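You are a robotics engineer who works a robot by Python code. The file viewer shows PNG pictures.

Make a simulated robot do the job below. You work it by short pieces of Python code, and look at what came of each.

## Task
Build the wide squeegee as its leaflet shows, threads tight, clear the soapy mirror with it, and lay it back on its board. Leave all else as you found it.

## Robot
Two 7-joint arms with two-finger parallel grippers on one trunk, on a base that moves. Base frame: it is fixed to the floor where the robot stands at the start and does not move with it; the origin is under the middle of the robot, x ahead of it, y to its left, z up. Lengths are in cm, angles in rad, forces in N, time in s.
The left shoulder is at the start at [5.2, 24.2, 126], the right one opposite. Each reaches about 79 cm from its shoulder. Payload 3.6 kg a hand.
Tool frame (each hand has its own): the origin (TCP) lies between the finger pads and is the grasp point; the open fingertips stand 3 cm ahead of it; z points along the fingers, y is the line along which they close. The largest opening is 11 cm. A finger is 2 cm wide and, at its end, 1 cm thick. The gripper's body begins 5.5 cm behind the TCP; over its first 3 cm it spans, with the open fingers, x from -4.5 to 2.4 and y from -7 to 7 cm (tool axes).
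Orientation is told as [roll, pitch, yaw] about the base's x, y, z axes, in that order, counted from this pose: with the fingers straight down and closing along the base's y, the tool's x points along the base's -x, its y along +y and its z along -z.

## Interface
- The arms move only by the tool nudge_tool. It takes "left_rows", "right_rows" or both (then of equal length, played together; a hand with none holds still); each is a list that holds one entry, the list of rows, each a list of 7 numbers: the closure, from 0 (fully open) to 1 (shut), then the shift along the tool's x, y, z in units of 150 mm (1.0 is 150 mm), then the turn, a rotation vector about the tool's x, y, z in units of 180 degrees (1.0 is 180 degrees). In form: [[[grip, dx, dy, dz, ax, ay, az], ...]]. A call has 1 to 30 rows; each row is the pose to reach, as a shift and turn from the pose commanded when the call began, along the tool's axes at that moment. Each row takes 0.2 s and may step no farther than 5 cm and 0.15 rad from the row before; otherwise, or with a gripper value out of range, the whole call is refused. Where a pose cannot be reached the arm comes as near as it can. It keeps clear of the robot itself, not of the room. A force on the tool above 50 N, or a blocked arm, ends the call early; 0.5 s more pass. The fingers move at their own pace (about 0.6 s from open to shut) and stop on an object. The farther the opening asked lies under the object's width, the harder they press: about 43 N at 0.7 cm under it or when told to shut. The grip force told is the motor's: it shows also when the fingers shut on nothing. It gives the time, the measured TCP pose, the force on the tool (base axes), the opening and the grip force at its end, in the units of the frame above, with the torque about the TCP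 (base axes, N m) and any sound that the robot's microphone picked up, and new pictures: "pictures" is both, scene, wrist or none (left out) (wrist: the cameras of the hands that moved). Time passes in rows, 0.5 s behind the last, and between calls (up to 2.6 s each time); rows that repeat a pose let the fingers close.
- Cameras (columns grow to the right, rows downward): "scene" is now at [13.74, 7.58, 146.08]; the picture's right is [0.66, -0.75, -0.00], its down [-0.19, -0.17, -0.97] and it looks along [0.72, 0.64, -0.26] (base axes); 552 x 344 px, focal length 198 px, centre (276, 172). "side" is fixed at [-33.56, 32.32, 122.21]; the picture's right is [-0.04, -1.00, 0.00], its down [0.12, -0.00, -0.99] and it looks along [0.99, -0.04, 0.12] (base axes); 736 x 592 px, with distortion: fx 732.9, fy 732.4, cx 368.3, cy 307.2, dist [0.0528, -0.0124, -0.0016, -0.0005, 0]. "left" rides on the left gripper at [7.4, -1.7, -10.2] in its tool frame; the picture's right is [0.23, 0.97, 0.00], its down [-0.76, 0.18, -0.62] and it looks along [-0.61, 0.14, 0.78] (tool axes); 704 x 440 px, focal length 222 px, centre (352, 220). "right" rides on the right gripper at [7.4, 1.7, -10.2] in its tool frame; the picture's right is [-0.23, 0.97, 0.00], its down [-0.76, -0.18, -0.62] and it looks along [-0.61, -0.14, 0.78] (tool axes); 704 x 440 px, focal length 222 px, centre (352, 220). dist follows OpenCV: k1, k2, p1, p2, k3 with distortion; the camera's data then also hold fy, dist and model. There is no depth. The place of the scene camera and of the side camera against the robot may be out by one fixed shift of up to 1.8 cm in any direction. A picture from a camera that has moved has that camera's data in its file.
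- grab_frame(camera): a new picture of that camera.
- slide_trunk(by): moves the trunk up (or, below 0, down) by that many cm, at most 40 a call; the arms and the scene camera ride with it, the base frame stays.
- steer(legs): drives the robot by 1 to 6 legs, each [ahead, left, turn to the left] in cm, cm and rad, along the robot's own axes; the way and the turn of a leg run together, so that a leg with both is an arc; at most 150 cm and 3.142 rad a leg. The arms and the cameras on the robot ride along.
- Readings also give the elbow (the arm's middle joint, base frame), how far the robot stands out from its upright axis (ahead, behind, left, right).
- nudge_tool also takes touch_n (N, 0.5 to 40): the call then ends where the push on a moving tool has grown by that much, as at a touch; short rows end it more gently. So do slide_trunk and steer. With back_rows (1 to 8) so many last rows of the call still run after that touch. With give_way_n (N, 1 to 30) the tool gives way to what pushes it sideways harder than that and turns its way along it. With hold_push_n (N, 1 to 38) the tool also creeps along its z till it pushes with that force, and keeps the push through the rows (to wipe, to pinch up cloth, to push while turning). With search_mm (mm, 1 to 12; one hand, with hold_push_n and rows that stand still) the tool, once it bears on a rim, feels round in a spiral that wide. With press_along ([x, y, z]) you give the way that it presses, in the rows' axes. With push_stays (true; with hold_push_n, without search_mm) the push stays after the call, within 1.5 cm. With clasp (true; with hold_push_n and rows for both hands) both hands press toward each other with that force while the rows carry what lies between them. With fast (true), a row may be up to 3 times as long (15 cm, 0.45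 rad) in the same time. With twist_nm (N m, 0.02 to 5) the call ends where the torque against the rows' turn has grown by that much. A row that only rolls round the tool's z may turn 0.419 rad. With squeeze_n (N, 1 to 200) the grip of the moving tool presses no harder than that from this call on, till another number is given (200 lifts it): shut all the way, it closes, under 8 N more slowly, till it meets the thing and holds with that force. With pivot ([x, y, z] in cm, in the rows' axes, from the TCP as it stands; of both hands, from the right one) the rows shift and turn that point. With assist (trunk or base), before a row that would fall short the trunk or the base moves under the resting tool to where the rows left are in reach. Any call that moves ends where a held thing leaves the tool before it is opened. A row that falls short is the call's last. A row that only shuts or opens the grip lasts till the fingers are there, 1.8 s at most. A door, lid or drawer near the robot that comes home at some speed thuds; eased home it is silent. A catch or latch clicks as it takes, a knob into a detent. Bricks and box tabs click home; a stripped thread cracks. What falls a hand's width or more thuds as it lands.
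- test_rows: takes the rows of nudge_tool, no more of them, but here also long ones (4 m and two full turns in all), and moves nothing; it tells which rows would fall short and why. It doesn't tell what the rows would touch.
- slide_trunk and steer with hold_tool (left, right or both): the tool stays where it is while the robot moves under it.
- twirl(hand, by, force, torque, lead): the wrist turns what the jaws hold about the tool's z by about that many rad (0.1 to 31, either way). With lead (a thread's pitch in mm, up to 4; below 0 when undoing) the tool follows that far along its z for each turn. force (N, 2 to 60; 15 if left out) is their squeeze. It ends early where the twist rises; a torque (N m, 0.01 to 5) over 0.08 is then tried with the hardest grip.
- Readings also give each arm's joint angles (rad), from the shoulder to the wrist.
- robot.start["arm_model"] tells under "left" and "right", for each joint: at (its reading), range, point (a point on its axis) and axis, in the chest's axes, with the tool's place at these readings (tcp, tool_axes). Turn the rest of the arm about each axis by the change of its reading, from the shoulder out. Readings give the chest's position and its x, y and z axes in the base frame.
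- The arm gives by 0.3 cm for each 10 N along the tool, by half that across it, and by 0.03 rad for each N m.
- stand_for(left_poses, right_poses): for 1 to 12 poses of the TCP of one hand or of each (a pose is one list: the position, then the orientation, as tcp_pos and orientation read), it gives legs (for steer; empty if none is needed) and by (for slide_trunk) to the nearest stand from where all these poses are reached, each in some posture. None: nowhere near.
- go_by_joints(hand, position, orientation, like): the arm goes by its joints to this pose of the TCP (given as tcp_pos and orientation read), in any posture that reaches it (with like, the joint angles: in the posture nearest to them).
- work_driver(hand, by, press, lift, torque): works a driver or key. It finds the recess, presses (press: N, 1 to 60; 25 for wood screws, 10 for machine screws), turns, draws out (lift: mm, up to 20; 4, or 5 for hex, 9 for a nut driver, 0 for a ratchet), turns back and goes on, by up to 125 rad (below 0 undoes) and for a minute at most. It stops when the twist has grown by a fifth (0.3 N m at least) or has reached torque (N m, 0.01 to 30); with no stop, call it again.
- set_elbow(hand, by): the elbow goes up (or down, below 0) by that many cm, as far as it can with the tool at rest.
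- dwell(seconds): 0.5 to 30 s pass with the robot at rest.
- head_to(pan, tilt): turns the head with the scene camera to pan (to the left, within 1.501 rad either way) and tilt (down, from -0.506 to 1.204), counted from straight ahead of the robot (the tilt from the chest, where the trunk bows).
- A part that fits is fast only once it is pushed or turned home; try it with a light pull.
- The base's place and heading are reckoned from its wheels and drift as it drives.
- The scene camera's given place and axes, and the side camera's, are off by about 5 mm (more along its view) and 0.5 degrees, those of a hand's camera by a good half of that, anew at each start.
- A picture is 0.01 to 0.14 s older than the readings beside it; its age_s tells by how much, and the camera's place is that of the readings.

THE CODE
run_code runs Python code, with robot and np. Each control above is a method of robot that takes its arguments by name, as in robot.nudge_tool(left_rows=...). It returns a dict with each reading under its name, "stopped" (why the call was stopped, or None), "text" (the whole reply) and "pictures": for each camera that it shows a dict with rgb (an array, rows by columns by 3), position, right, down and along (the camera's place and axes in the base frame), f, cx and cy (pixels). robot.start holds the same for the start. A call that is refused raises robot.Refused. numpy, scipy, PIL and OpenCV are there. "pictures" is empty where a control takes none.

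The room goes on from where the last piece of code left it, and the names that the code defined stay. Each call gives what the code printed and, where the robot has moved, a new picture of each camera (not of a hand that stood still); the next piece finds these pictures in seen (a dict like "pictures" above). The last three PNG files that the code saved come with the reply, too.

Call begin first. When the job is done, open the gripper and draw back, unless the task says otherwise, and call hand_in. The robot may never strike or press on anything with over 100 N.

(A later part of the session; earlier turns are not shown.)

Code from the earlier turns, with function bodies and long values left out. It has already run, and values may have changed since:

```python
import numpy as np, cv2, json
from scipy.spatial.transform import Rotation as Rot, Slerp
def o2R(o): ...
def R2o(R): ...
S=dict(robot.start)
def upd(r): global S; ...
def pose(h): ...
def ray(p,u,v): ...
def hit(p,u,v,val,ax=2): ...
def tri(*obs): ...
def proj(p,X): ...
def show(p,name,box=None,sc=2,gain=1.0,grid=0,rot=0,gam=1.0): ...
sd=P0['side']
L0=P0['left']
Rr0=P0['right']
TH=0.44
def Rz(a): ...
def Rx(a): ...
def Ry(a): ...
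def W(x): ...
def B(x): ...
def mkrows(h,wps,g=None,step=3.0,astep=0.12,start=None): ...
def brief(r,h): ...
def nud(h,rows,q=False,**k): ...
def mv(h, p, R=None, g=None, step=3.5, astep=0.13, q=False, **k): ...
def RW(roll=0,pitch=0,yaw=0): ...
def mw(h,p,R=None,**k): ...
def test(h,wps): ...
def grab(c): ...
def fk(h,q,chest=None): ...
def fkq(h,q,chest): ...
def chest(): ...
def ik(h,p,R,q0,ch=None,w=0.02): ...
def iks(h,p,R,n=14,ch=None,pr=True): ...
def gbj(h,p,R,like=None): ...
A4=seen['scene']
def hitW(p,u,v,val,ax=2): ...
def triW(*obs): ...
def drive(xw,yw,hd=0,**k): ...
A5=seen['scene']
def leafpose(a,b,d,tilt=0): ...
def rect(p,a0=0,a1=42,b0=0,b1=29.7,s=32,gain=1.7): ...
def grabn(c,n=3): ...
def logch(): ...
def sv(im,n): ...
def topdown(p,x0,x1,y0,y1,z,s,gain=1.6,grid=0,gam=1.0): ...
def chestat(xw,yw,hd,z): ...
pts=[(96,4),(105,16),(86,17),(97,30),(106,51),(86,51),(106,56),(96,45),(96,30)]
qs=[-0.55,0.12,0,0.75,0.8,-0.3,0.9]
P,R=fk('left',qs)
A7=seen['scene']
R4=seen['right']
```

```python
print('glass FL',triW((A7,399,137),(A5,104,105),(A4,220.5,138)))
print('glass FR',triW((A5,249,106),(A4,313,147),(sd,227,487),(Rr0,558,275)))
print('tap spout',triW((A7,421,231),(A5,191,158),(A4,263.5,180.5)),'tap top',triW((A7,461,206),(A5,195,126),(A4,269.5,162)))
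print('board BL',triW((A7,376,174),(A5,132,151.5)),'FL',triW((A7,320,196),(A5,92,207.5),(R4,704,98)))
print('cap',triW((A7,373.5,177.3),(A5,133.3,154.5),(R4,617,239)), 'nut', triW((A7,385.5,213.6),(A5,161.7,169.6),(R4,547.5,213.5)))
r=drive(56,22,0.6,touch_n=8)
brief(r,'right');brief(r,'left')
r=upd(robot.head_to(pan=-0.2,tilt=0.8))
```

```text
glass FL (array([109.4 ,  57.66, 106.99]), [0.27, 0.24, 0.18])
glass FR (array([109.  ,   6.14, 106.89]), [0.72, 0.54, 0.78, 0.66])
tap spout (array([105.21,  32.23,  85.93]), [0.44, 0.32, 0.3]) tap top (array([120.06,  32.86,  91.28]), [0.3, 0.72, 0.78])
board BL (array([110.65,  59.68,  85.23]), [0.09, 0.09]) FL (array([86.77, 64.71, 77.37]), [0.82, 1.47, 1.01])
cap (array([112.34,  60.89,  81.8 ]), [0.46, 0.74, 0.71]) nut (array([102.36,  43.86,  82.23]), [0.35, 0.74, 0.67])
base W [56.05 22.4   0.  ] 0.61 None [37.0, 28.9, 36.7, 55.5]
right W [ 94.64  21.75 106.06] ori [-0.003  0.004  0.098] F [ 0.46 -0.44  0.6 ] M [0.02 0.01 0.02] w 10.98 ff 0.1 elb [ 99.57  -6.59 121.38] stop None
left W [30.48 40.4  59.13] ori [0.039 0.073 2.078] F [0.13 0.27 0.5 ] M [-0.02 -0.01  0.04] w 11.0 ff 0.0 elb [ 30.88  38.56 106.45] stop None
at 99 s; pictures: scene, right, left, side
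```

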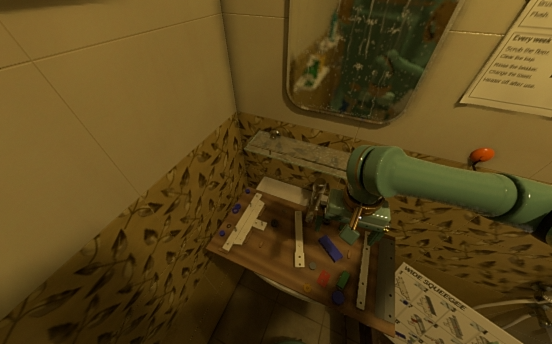

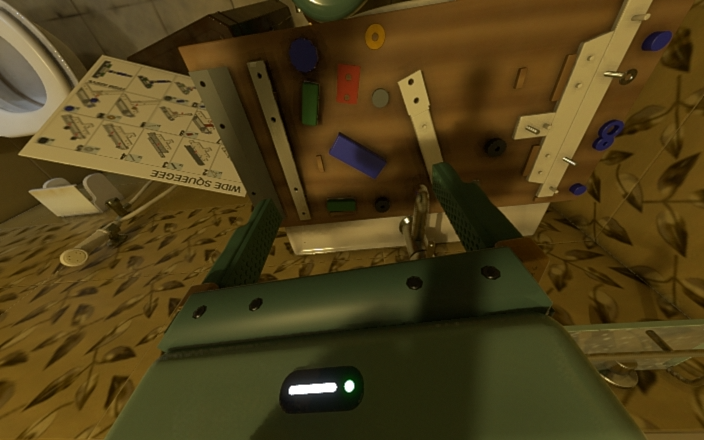

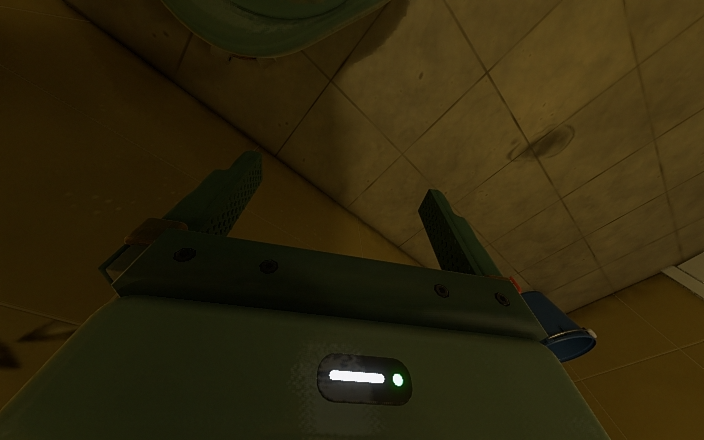

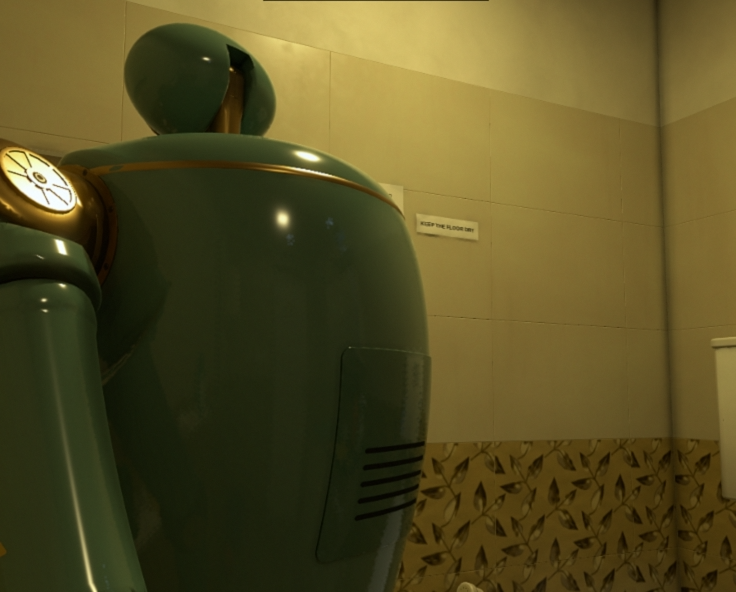

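```python
r=upd(robot.slide_trunk(by=-6));brief(r,'right')
def snap(h='right',n=2):
    p=grabn(h,n);p['tcp'],p['R']=pose(h);p['w']=S[h+'_gripper_width'];p['q']=list(S[h+'_joint angles']);return p
def clear():
    P,R=fk('right',S['right_joint angles']);Q=np.array([W(x) for x in P])
    segs=[(Q[1],Q[3],6.5),(Q[3],Q[5],5.5),(Q[5],Q[7]+(Q[5]-Q[7])*.5,5)]
    d=99
    for a,b,rad in segs:
        for t in np.linspace(0,1,12):
            x=a+(b-a)*t;dd=np.linalg.norm(np.maximum(0,np.maximum(np.array([109,5.5,106.3])-x,x-np.array([122,58,110]))))-rad;d=min(d,dd)
    return round(d,1)
SV=[]
for x,y,z,yaw in ((92,8,97,0),(92,18,97,0),(92,30,97,0),(92,42,97,0),(92,50,97,0)):
    r=mw('right',[x,y,z],RW(0,0,yaw));print(clear(),S['right_joint angles']);SV.append(snap())
    if r['stopped']:break
sv(topdown(SV[1],80,112,-2,36,84.5,36,grid=2),'a')
sv(topdown(SV[4],80,112,28,66,84.5,36,grid=2),'b')
```

```text
right W [94.4  21.74 99.99] ori [-0.003  0.003  0.098] F [-0.33  0.71  0.6 ] M [-0.02  0.01  0.  ] w 10.98 ff 0.1 elb [102.09  -6.18 120.76] stop None
right W [93.28 14.79 98.56] ori [0.002 0.002 0.056] F [1.29 0.16 1.  ] M [-0.    0.02 -0.03] w 10.98 ff 0.0 elb [ 98.41 -13.15 122.28] stop None
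    ['right hand out of reach, approached as far as the arm can: row 3 (row 3: joint 4 at its end (1 is at the shoulder); short by 1.6 cm and 0.017 rad)', "right joints allow a turn about the tool's z of: [0.524, -5.236]"]
10.7 [1.08, 1.292, -1.447, 2.508, 1.674, -1.74, 2.321]
right W [92.04 18.02 96.96] ori [-0.003  0.003 -0.008] F [-0.74 -0.87  0.1 ] M [ 0.04 -0.02 -0.01] w 10.98 ff 0.1 elb [100.1   -9.45 119.45] stop None
    ["right joints allow a turn about the tool's z of: [0.349, -5.411]"]
9.7 [1.07, 1.136, -1.482, 2.463, 1.642, -1.796, 2.512]
right W [92.03 30.56 97.07] ori [-0.005 -0.003  0.001] F [-0.17 -0.59 -0.3 ] M [ 0.02 -0.01 -0.01] w 10.98 ff 0.0 elb [102.92   3.96 117.47] stop None
    ["right joints allow a turn about the tool's z of: [0.349, -5.934]"]
3.1 [1.206, 0.696, -1.511, 2.159, 1.782, -1.916, 2.676]
right W [92.11 41.67 97.04] ori [0.001 0.003 0.002] F [0.34 0.72 0.  ] M [ 0.02 -0.02  0.02] w 10.98 ff 0.2 elb [101.67  14.32 116.83] stop None
    ["right joints allow a turn about the tool's z of: [0.349, -5.934]"]
3.8 [1.265, 0.363, -1.503, 1.765, 1.826, -1.909, 2.609]
right W [91.87 49.97 96.86] ori [0.001 0.003 0.002] F [ 0.88  0.47 -0.2 ] M [-0.01  0.03 -0.04] w 10.98 ff 0.1 elb [ 98.11  21.63 117.33] stop None
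    ["right joints allow a turn about the tool's z of: [0.524, -5.585]"]
6.8 [1.288, 0.099, -1.478, 1.382, 1.817, -1.888, 2.48]
at 106 s; pictures: scene, right, left, side, a.png, b.png
```

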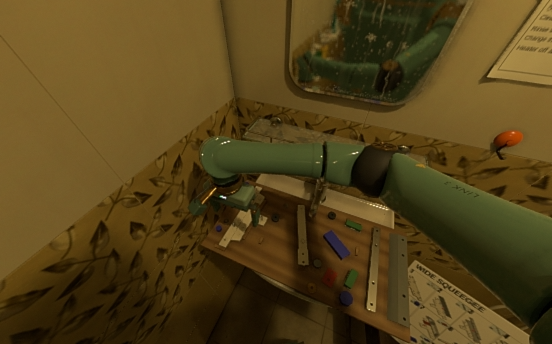

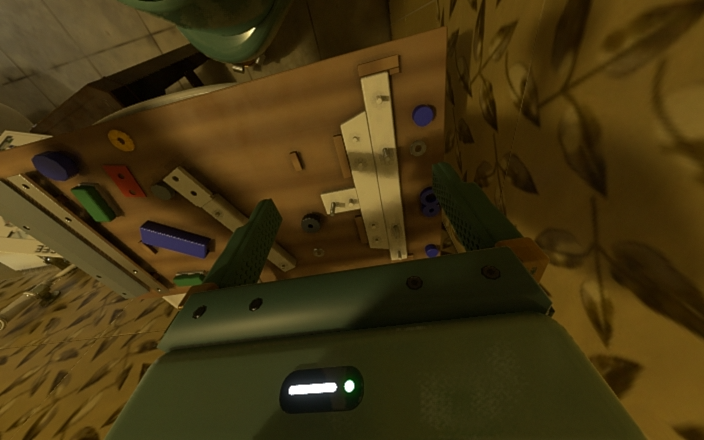

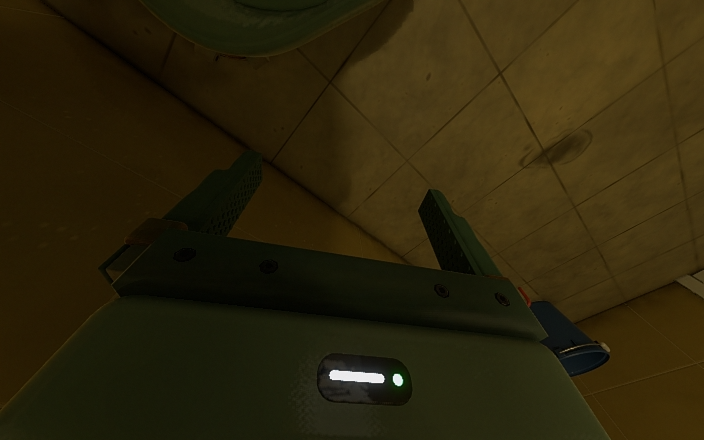

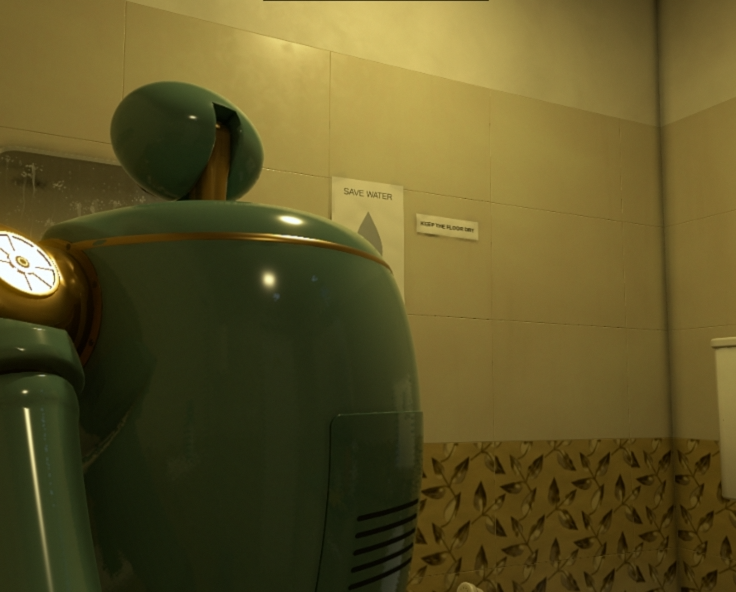

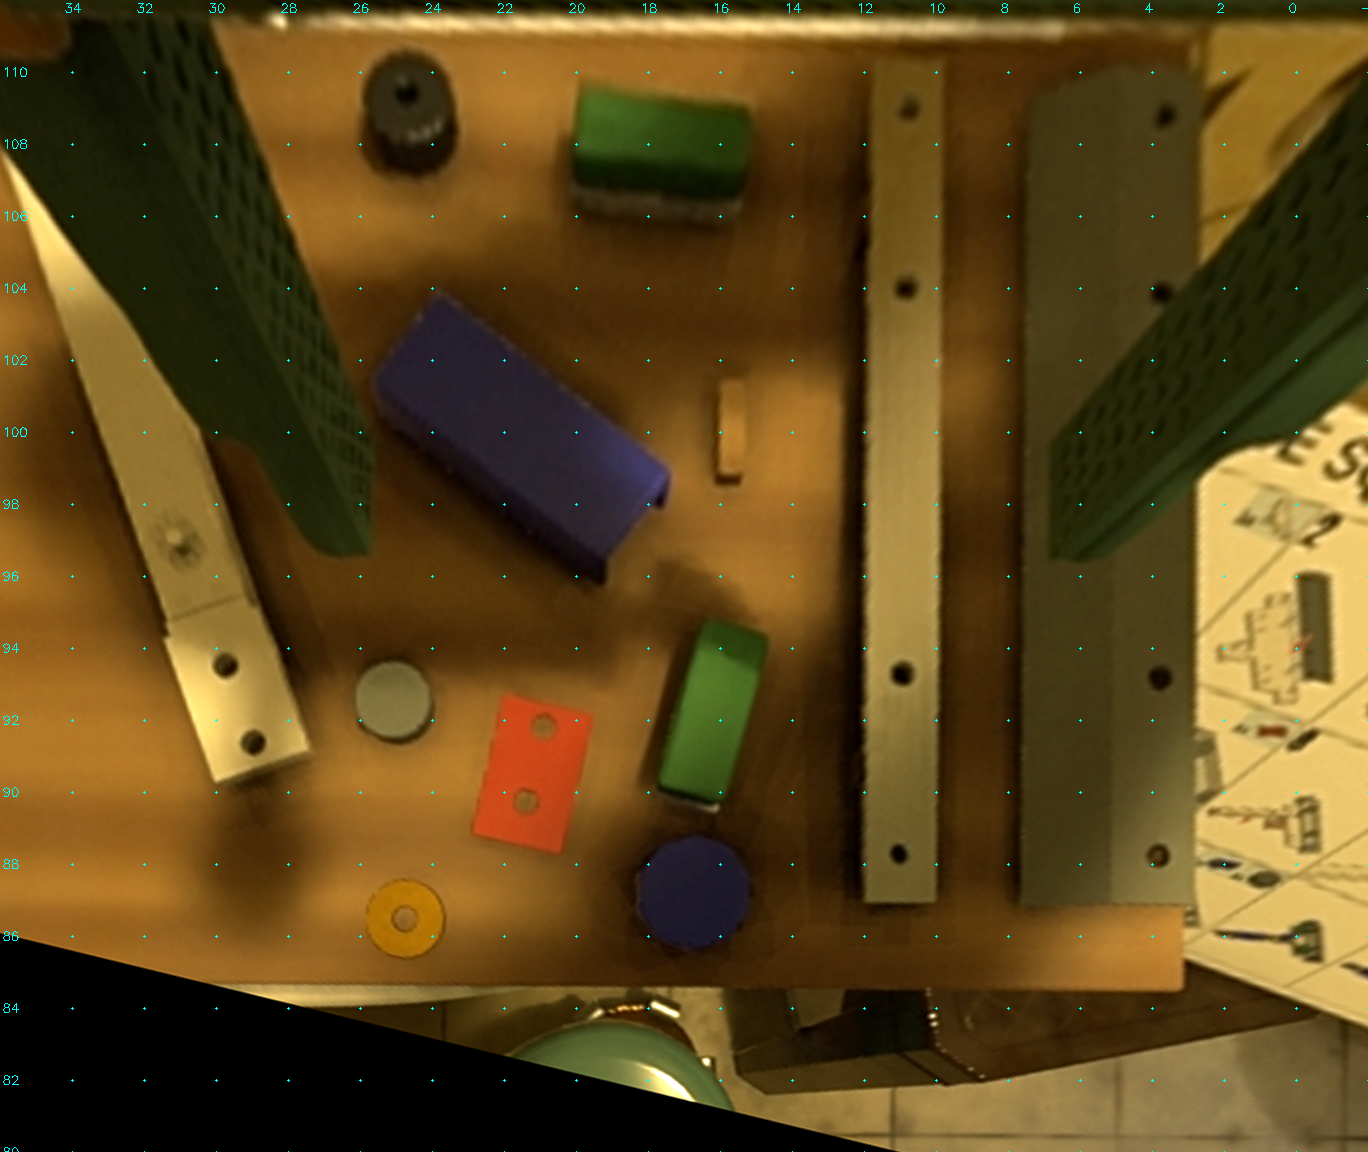

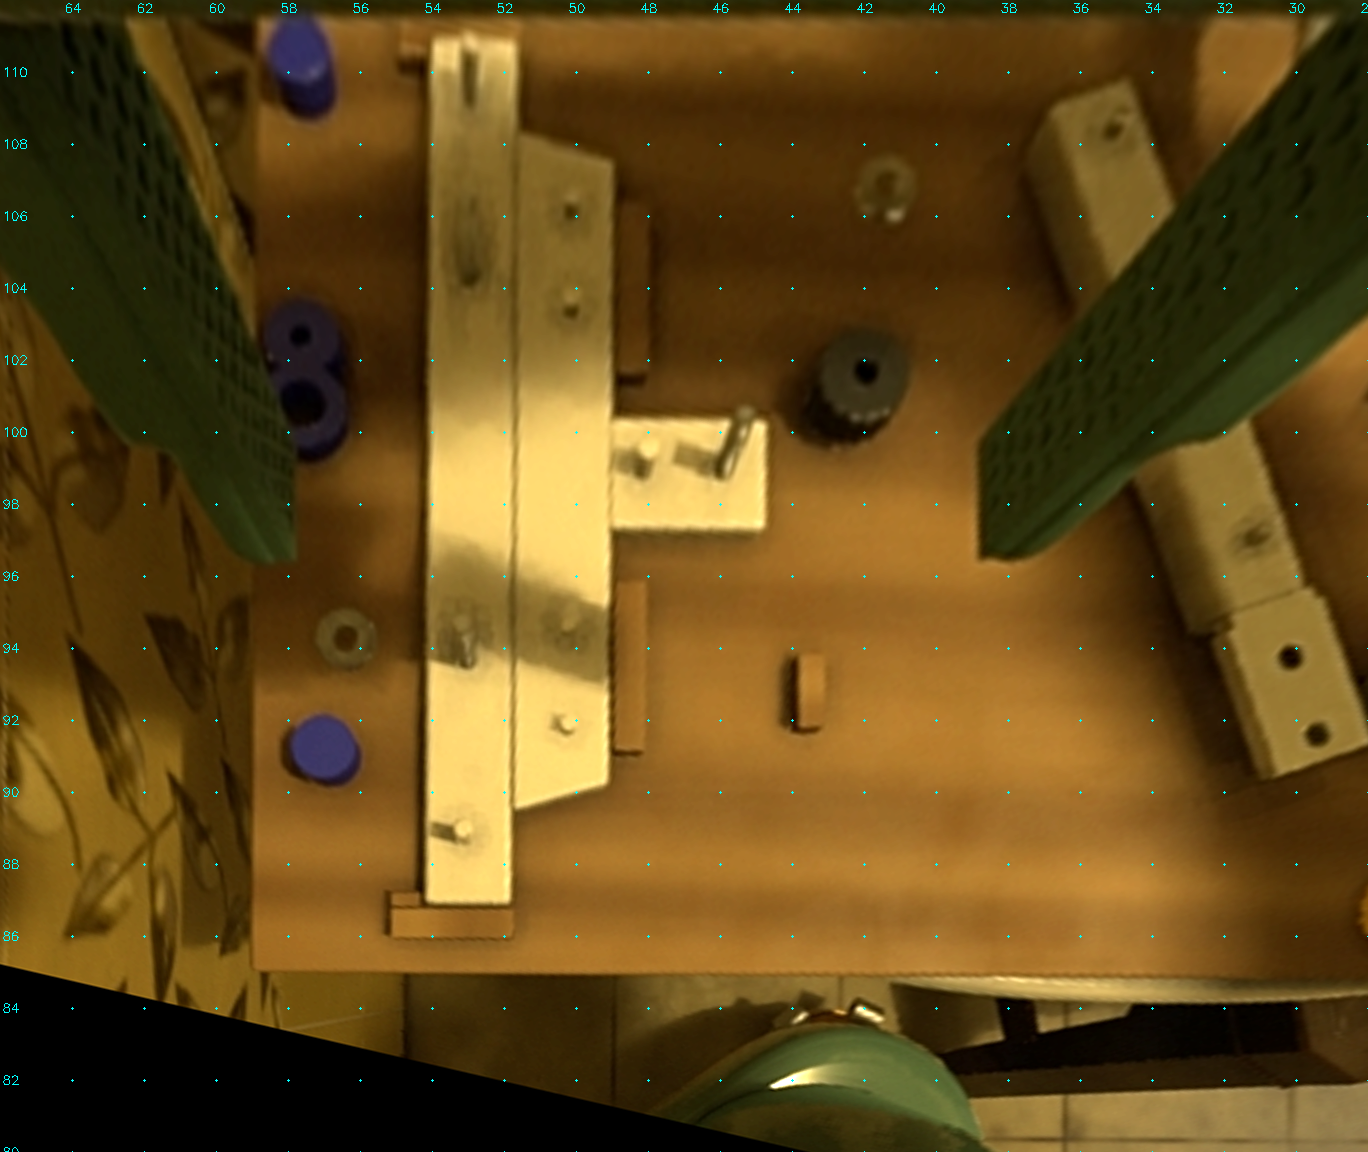

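```python
mw('right',[87,38,99],RW(0,0,0));print(clear())
r=drive(58.5,27.5,0.72,touch_n=8);brief(r,'right');brief(r,'left');print(clear())
r=upd(robot.head_to(pan=-0.3,tilt=0.7));A8=r['pictures']['scene']
show(A8,'a',box=(150,50,450,344),sc=4,gain=1.8,grid=20)
```

```text
right W [87.12 37.73 98.9 ] ori [ 0.006 -0.006 -0.006] F [-0.49  0.12  0.  ] M [-0.04 -0.01 -0.02] w 10.98 ff 0.1 elb [102.78  13.22 118.53] stop None
    ["right joints allow a turn about the tool's z of: [0.175, -6.109]"]
4.3
base W [58.71 27.4   0.  ] 0.72 None [41.1, 30.9, 36.7, 39.3]
right W [87.72 46.45 98.95] ori [ 0.001 -0.004  0.104] F [-0.12 -0.49 -0.7 ] M [ 0.    0.03 -0.01] w 10.98 ff 0.0 elb [105.53  24.04 118.65] stop None
left W [31.06 42.69 53.16] ori [0.04  0.071 2.19 ] F [ 0.19 -0.53 -0.4 ] M [ 0.01 -0.   -0.01] w 11.0 ff 0.1 elb [ 32.54  41.23 100.97] stop None
2.8
at 111 s; pictures: scene, right, left, side, a.png
```

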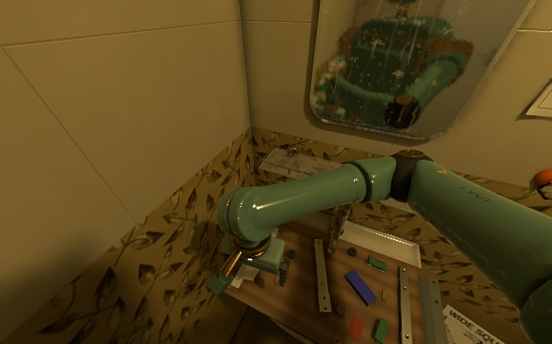

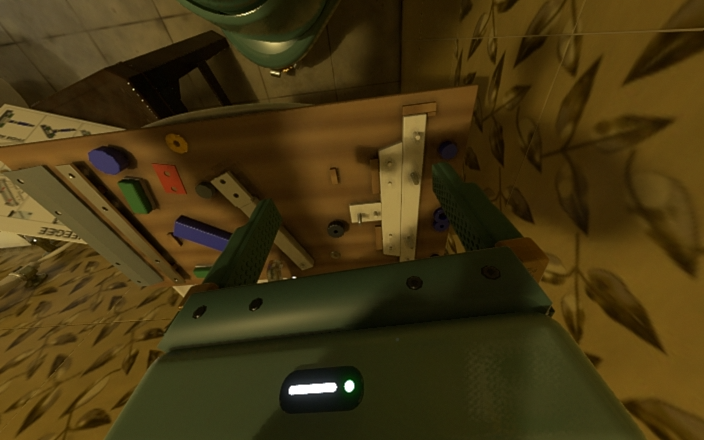

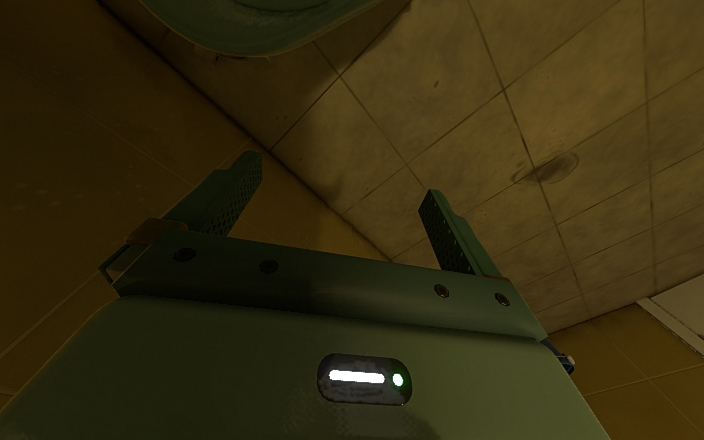

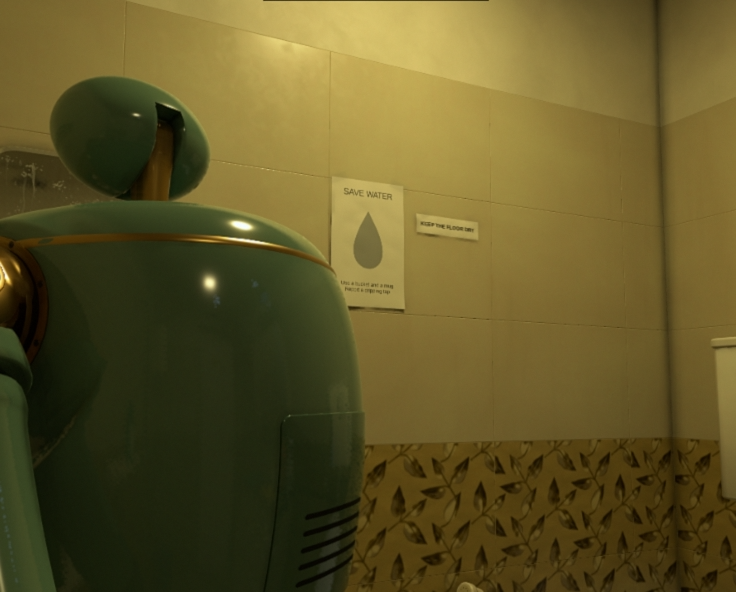

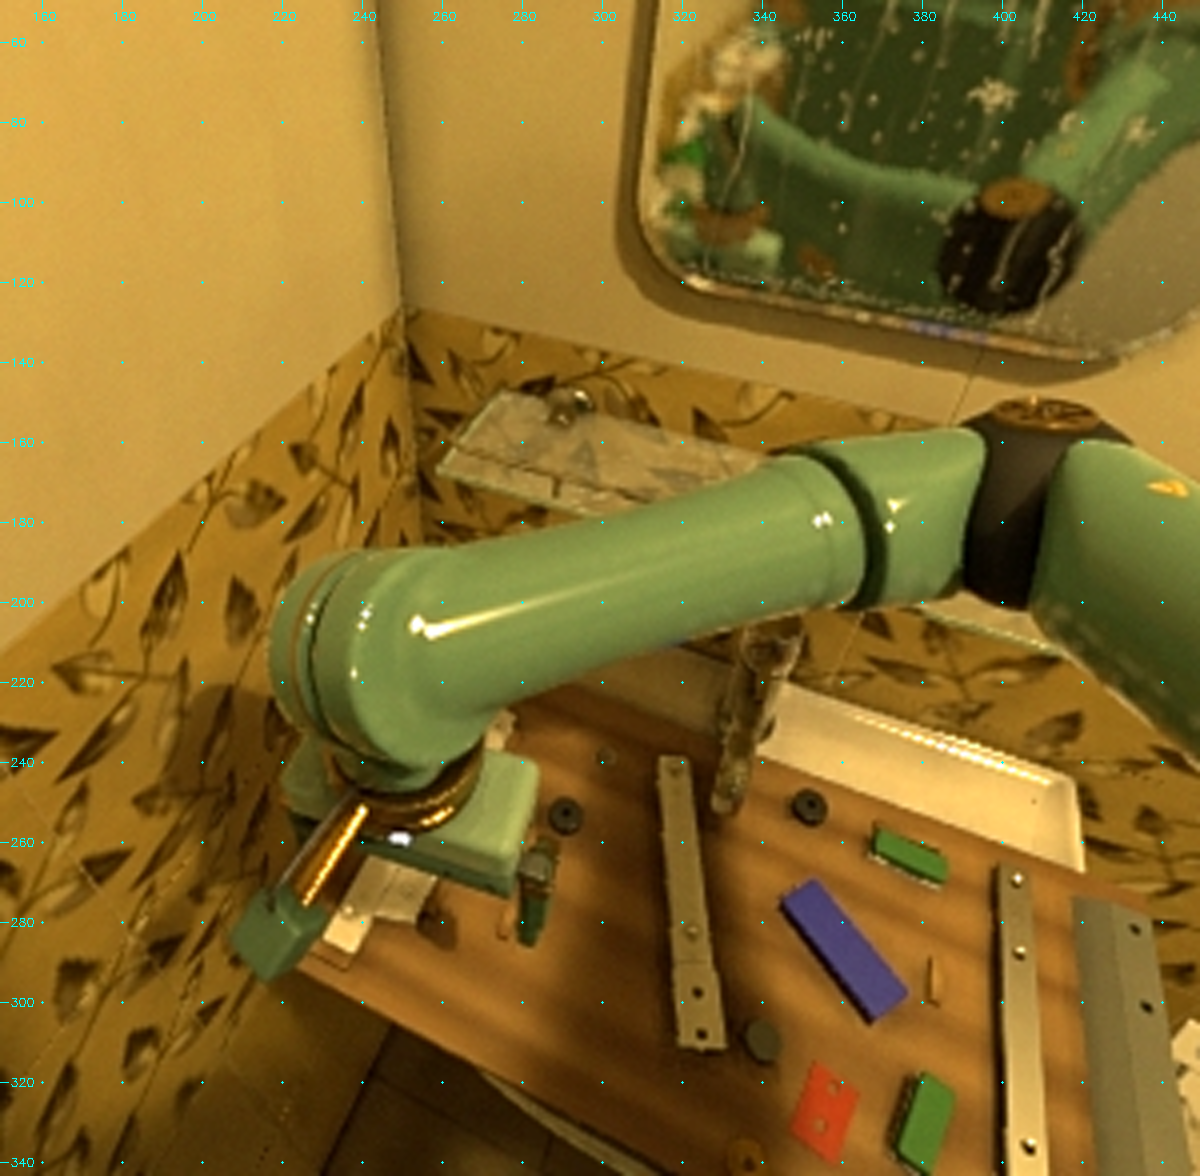

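```python
print('glass FL',hitW(A8,258.7,167,107),'back',hitW(A8,275,147,107),'edge',hitW(A8,295,177.5,107),hitW(A8,410,211,107))
print('board',hitW(A8,230,294,84.3),hitW(A8,330,345,84.3),hitW(A8,400,263,84.3))
r=upd(robot.set_elbow(hand='right',by=8));brief(r,'right');print(S['right_joint angles'],clear())
p=snap();sv(topdown(p,80,114,0,66,84.5,20,grid=2),'a')
```

```text
glass FL [110.21  57.65 107.  ] back [121.85  57.68 107.  ] edge [110.2  46.4 107. ] [110.1   18.34 107.  ]
board [83.71 53.71 84.3 ] [84.26 27.12 84.3 ] [111.39  12.07  84.3 ]
right W [87.55 46.34 99.02] ori [ 0.003 -0.006  0.107] F [ 0.77 -0.47 -0.7 ] M [ 0.    0.   -0.02] w 10.98 ff 0.0 elb [106.55  26.23 126.98] stop None
[1.646, 0.356, -1.904, 2.035, 1.85, -1.517, 2.759] 10.8
at 112 s; pictures: scene, side, a.png
```

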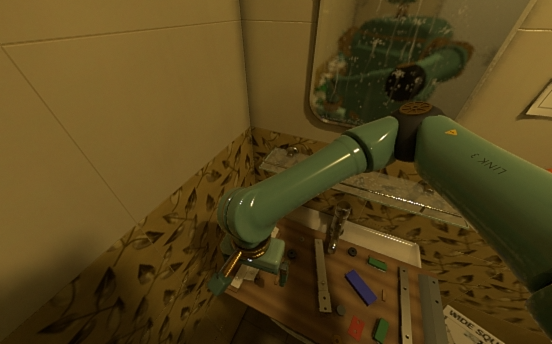

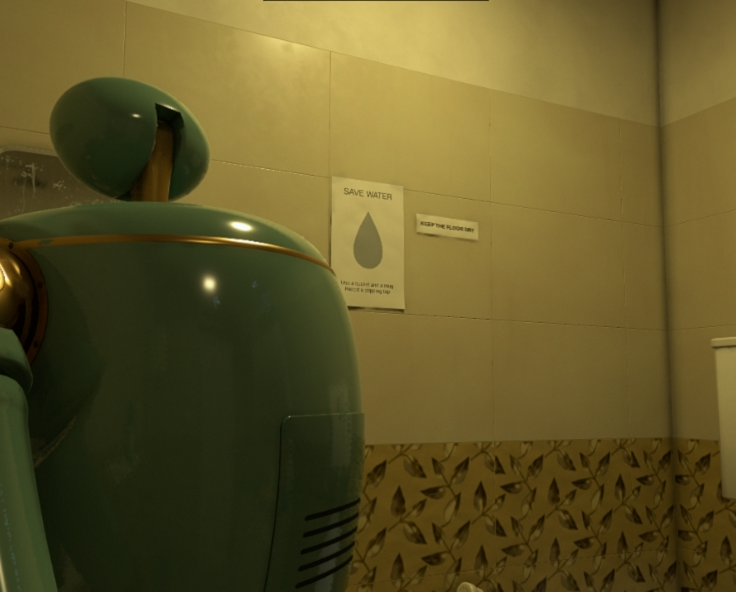

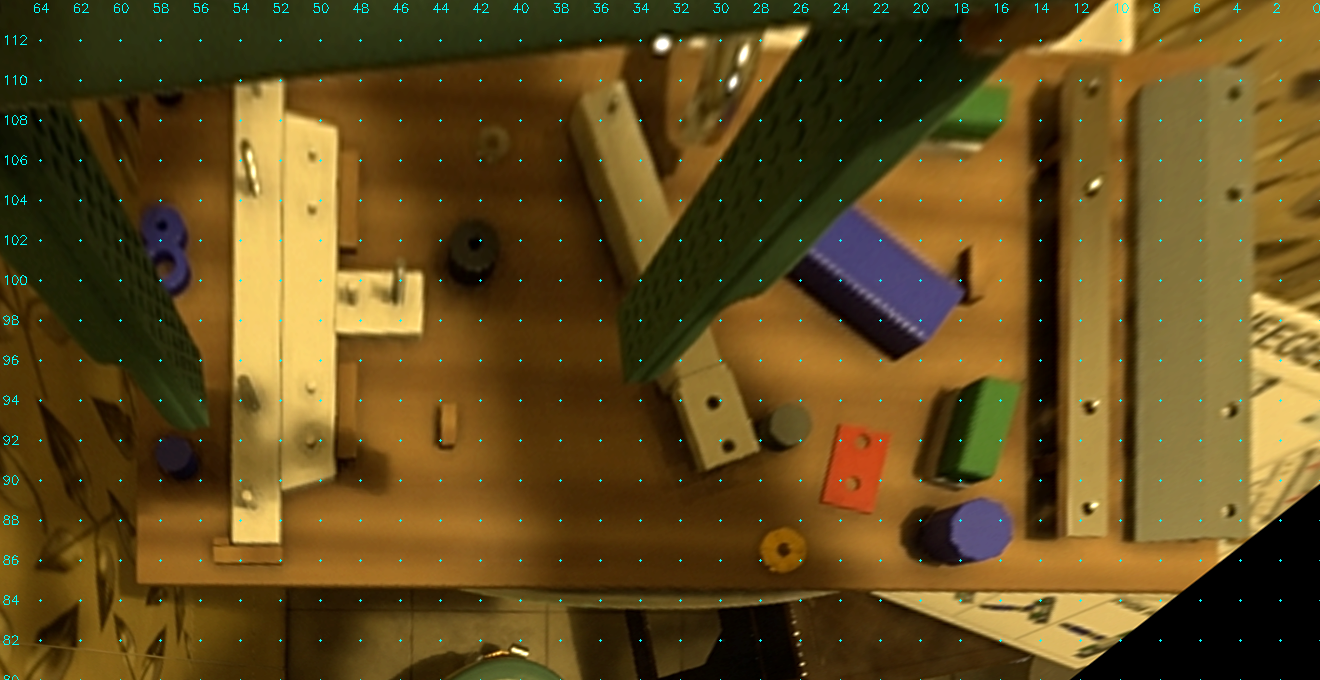

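```python
BOX={'glass':([110.3,6,106.3],[123,58.5,110.3]),'wallL':([0,66,0],[130,80,250]),'wallF':([120.5,-100,0],[140,100,250]),
     'tap':([112,30,82],[123,37,97]),'spout':([106,31.5,84],[113,35.5,91])}
def bd(x,b): return np.linalg.norm(np.maximum(0,np.maximum(np.array(b[0])-x,x-np.array(b[1]))))
def clearq(q,w=None,ch=None):
    P,R=fkq('right',q,ch or chest());Wm=Rz(-TH);Q=P@Wm.T;R=Wm@R;w=S['right_gripper_width'] if w is None else w
    sp=[]
    for a,b,rad,n in ((Q[1],Q[3],6,'upper'),(Q[3],Q[4],5.8,'elbow'),(Q[4],Q[5],4.8,'fore'),(Q[5],Q[7]-12*R[:,2],4.8,'wrist')):
        sp+=[(a+(b-a)*t,rad,n) for t in np.linspace(0,1,6)]
    sp+=[(Q[7]+R@np.array(v),rad,n) for v,rad,n in (([8.3,1.9,-11.2],2.6,'cam'),([6,1.4,-14],2,'cable'),([-3.5,6,-7],1.5,'body'),([-3.5,-6,-7],1.5,'body'),([1.4,6,-7],1.5,'body'),([1.4,-6,-7],1.5,'body'),([-3.5,0,-7],1.5,'body'),([0,w/2+.8,0],1.2,'fing'),([0,-w/2-.8,0],1.2,'fing'))]
    return min((round(float(bd(x,b)-rad),1),n,k) for x,rad,n in sp for k,b in BOX.items())
def clear(): return clearq(S['right_joint angles'])
def predict(p,R):
    p0,Rs=pose('right');q=np.array(S['right_joint angles']);rv=Rot.from_matrix(Rs.T@R).as_rotvec()
    n=max(1,int(max(np.linalg.norm(p-p0)/4,np.linalg.norm(rv)/.3)));best=(99,'','');err=0
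    for i in range(1,n+1):
        q,e=ik('right',p0+(p-p0)*i/n,Rs@Rot.from_rotvec(rv*i/n).as_matrix(),q,w=0.3);best=min(best,clearq(q));err=max(err,e)
    return best,err,q
def go(pw,R=None,minc=0.5,q=True,fix=False,**k):
    R=pose('right')[1] if R is None else R
    c,e,qq=predict(B(pw),R)
    if c[0]<minc or e>0.5: raise RuntimeError('predicted %s err %.2f q %s'%(c,e,qq.round(2)))
    r=mv('right',B(pw),R,q=q,**k)
    if 'out of reach' in r['text']: brief(r,'right');raise RuntimeError('short')
    if fix and not r['stopped']: r=mv('right',B(pw),R,q=q)
    return r
def st(): 
    p,R=pose('right');print('tcp',W(p),np.round(R2o(Rz(-TH)@R),3),'F',W(S['right_force']),'w',S['right_gripper_width'],'elb',W(S['right_elbow']),'q',np.round(S['right_joint angles'],2),clear())
CAL=[snap()]
for x,y,z,ro,pi,yaw in ((94,50,93,0,0,0.0),(99,50,92,0,0,0.0),(101,50,92,0,-0.25,0.3),(98,49,92,0,0,0.9),(98,50,92,0,0,1.57),(98,46,93,0,0.3,1.57),(97,49,92,0,0,2.3),(96,49,92,0,0,3.14)):
    go([x,y,z],RW(ro,pi,yaw));st();CAL.append(snap())
```

```text
tcp [94.08 50.28 92.6 ] [-0.001  0.005 -0.005] F [ 0.1  -0.49  0.2 ] w 10.98 elb [105.59  25.73 122.3 ] q [ 1.49  0.35 -1.9   1.69  1.78 -1.44  2.53] (4.8, 'elbow', 'glass')
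tcp [98.88 49.9  92.37] [ 0.003 -0.004  0.008] F [-0.25  1.11  0.1 ] w 10.98 elb [106.65  23.82 122.18] q [ 1.48  0.42 -1.88  1.61  1.79 -1.43  2.37] (3.5, 'elbow', 'glass')
tcp [101.05  49.79  91.92] [-0.006 -0.247  0.299] F [-0.18  0.09  0.4 ] w 10.98 elb [106.68  24.13 122.24] q [ 1.5   0.41 -1.94  1.69  1.53 -1.46  2.28] (3.8, 'elbow', 'glass')
tcp [98.12 49.13 92.16] [ 0.008 -0.006  0.898] F [-0.47 -0.77  0.1 ] w 10.98 elb [106.49  23.31 121.37] q [ 1.46  0.44 -1.86  1.66  1.76 -1.44  1.52] (3.1, 'elbow', 'glass')
tcp [97.99 50.12 91.82] [-0.001  0.007  1.574] F [-0.23  0.44  0.1 ] w 10.98 elb [106.12  23.95 120.49] q [ 1.42  0.41 -1.81  1.6   1.78 -1.5   0.84] (2.7, 'elbow', 'glass')
tcp [98.   45.81 93.05] [-0.006  0.297  1.567] F [-0.98 -0.2   0.4 ] w 10.98 elb [105.83  26.06 122.71] q [ 1.51  0.35 -1.92  1.57  2.09 -1.75  0.92] (4.4, 'elbow', 'glass')
tcp [96.98 49.05 91.96] [ 0.006 -0.002  2.3  ] F [-0.76 -0.2   0.2 ] w 10.98 elb [106.31  22.81 119.22] q [ 1.36  0.44 -1.74  1.67  1.74 -1.57  0.17] (2.0, 'elbow', 'glass')
tcp [96.07 49.11 92.09] [0.002 0.001 3.138] F [ 0.26  0.54 -0.2 ] w 10.98 elb [106.11  22.88 118.22] q [ 1.32  0.44 -1.7   1.7   1.72 -1.62 -0.62] (2.0, 'elbow', 'glass')
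at 123 s; pictures: scene, right, side
```

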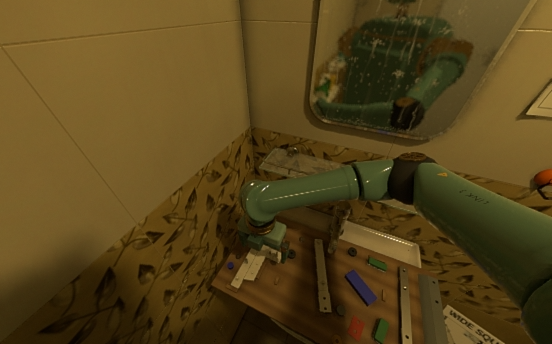

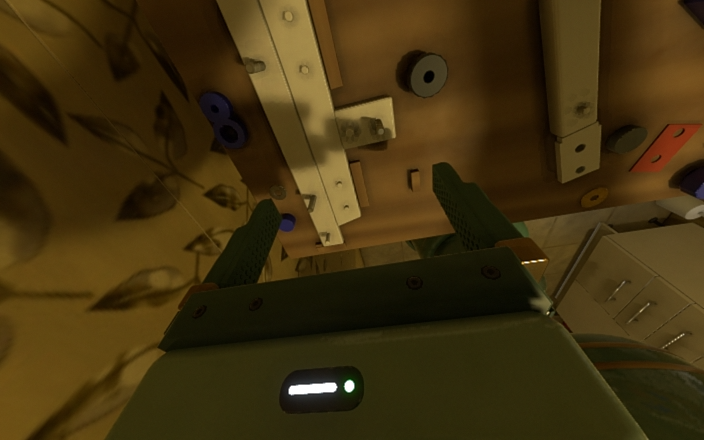

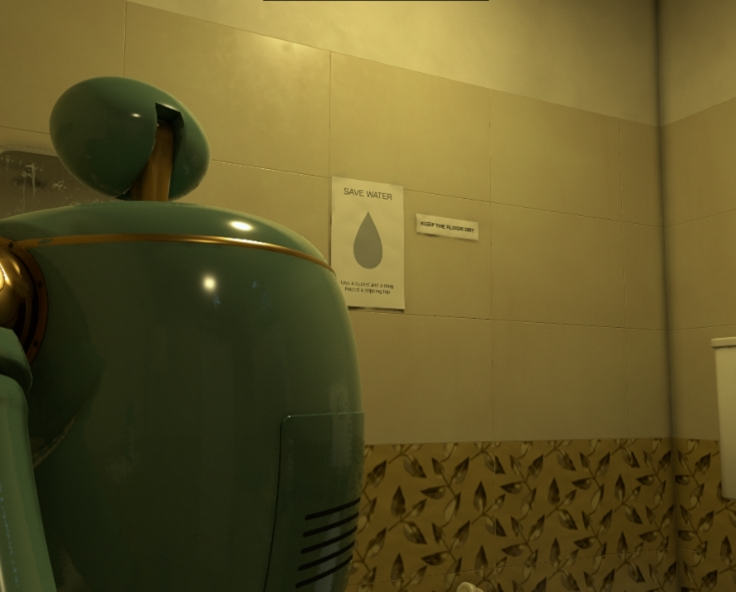

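```python
def elb(z):
    by=z-S['right_elbow'][2]
    if by>1: upd(robot.set_elbow(hand='right',by=float(by)))
elb(126);st()
for x,y,z,ro,pi,yaw in ((93,38,93,0,0,3.0),(93,28,93,0,0,1.57),(95,24,93,0,0,0.3),(96,14,93,0,0,0.0),(102,14,93,0,-0.25,0.0)):
    go([x,y,z],RW(ro,pi,yaw));st();CAL.append(snap())
sv(np.hstack([topdown(CAL[i],84,112,38,60,84,28,grid=2) for i in (2,5)]),'a')
sv(np.hstack([topdown(CAL[i],84,112,38,60,84,28,grid=2) for i in (7,8)]),'b')
sv(np.hstack([topdown(CAL[i],84,112,12,36,84,28,grid=2) for i in (10,11)]),'c')
```

```text
tcp [96.06 49.12 92.05] [0.002 0.001 3.135] F [ 0.23 -0.44 -0.8 ] w 10.98 elb [105.87  26.36 125.68] q [ 1.62  0.34 -2.09  1.69  1.81 -1.24 -0.69] (4.1, 'cam', 'glass')
tcp [93.01 38.09 93.06] [-0.007 -0.002  3.004] F [0.27 0.1  0.3 ] w 10.98 elb [108.52  19.22 127.64] q [ 1.7   0.58 -2.22  2.16  1.56 -1.22 -0.3 ] (5.9, 'upper', 'wallF')
tcp [92.85 27.77 92.86] [0.    0.001 1.566] F [-0.28  0.35 -0.3 ] w 10.98 elb [108.27   6.81 124.52] q [ 1.55  0.97 -2.19  2.42  1.37 -1.4   1.14] (4.8, 'elbow', 'glass')
tcp [95.05 23.92 93.21] [-0.004 -0.004  0.298] F [0.45 0.01 0.3 ] w 10.98 elb [106.53   0.5  124.31] q [ 1.48  1.18 -2.12  2.45  1.36 -1.43  2.23] (5.0, 'elbow', 'glass')
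tcp [95.93 13.97 92.67] [ 0.003  0.005 -0.001] F [-0.36 -0.05 -0.4 ] w 10.98 elb [ 98.76 -10.76 126.31] q [ 1.4   1.63 -2.15  2.51  1.23 -1.3   2.13] (9.1, 'fore', 'glass')
tcp [101.94  14.15  93.21] [-0.005 -0.251  0.002] F [-0.06  0.58  0.1 ] w 10.98 elb [ 98.86 -10.67 126.44] q [ 1.4   1.61 -2.12  2.47  1.02 -1.37  2.24] (6.8, 'wrist', 'glass')
at 132 s; pictures: scene, right, side, a.png, b.png, c.png
```

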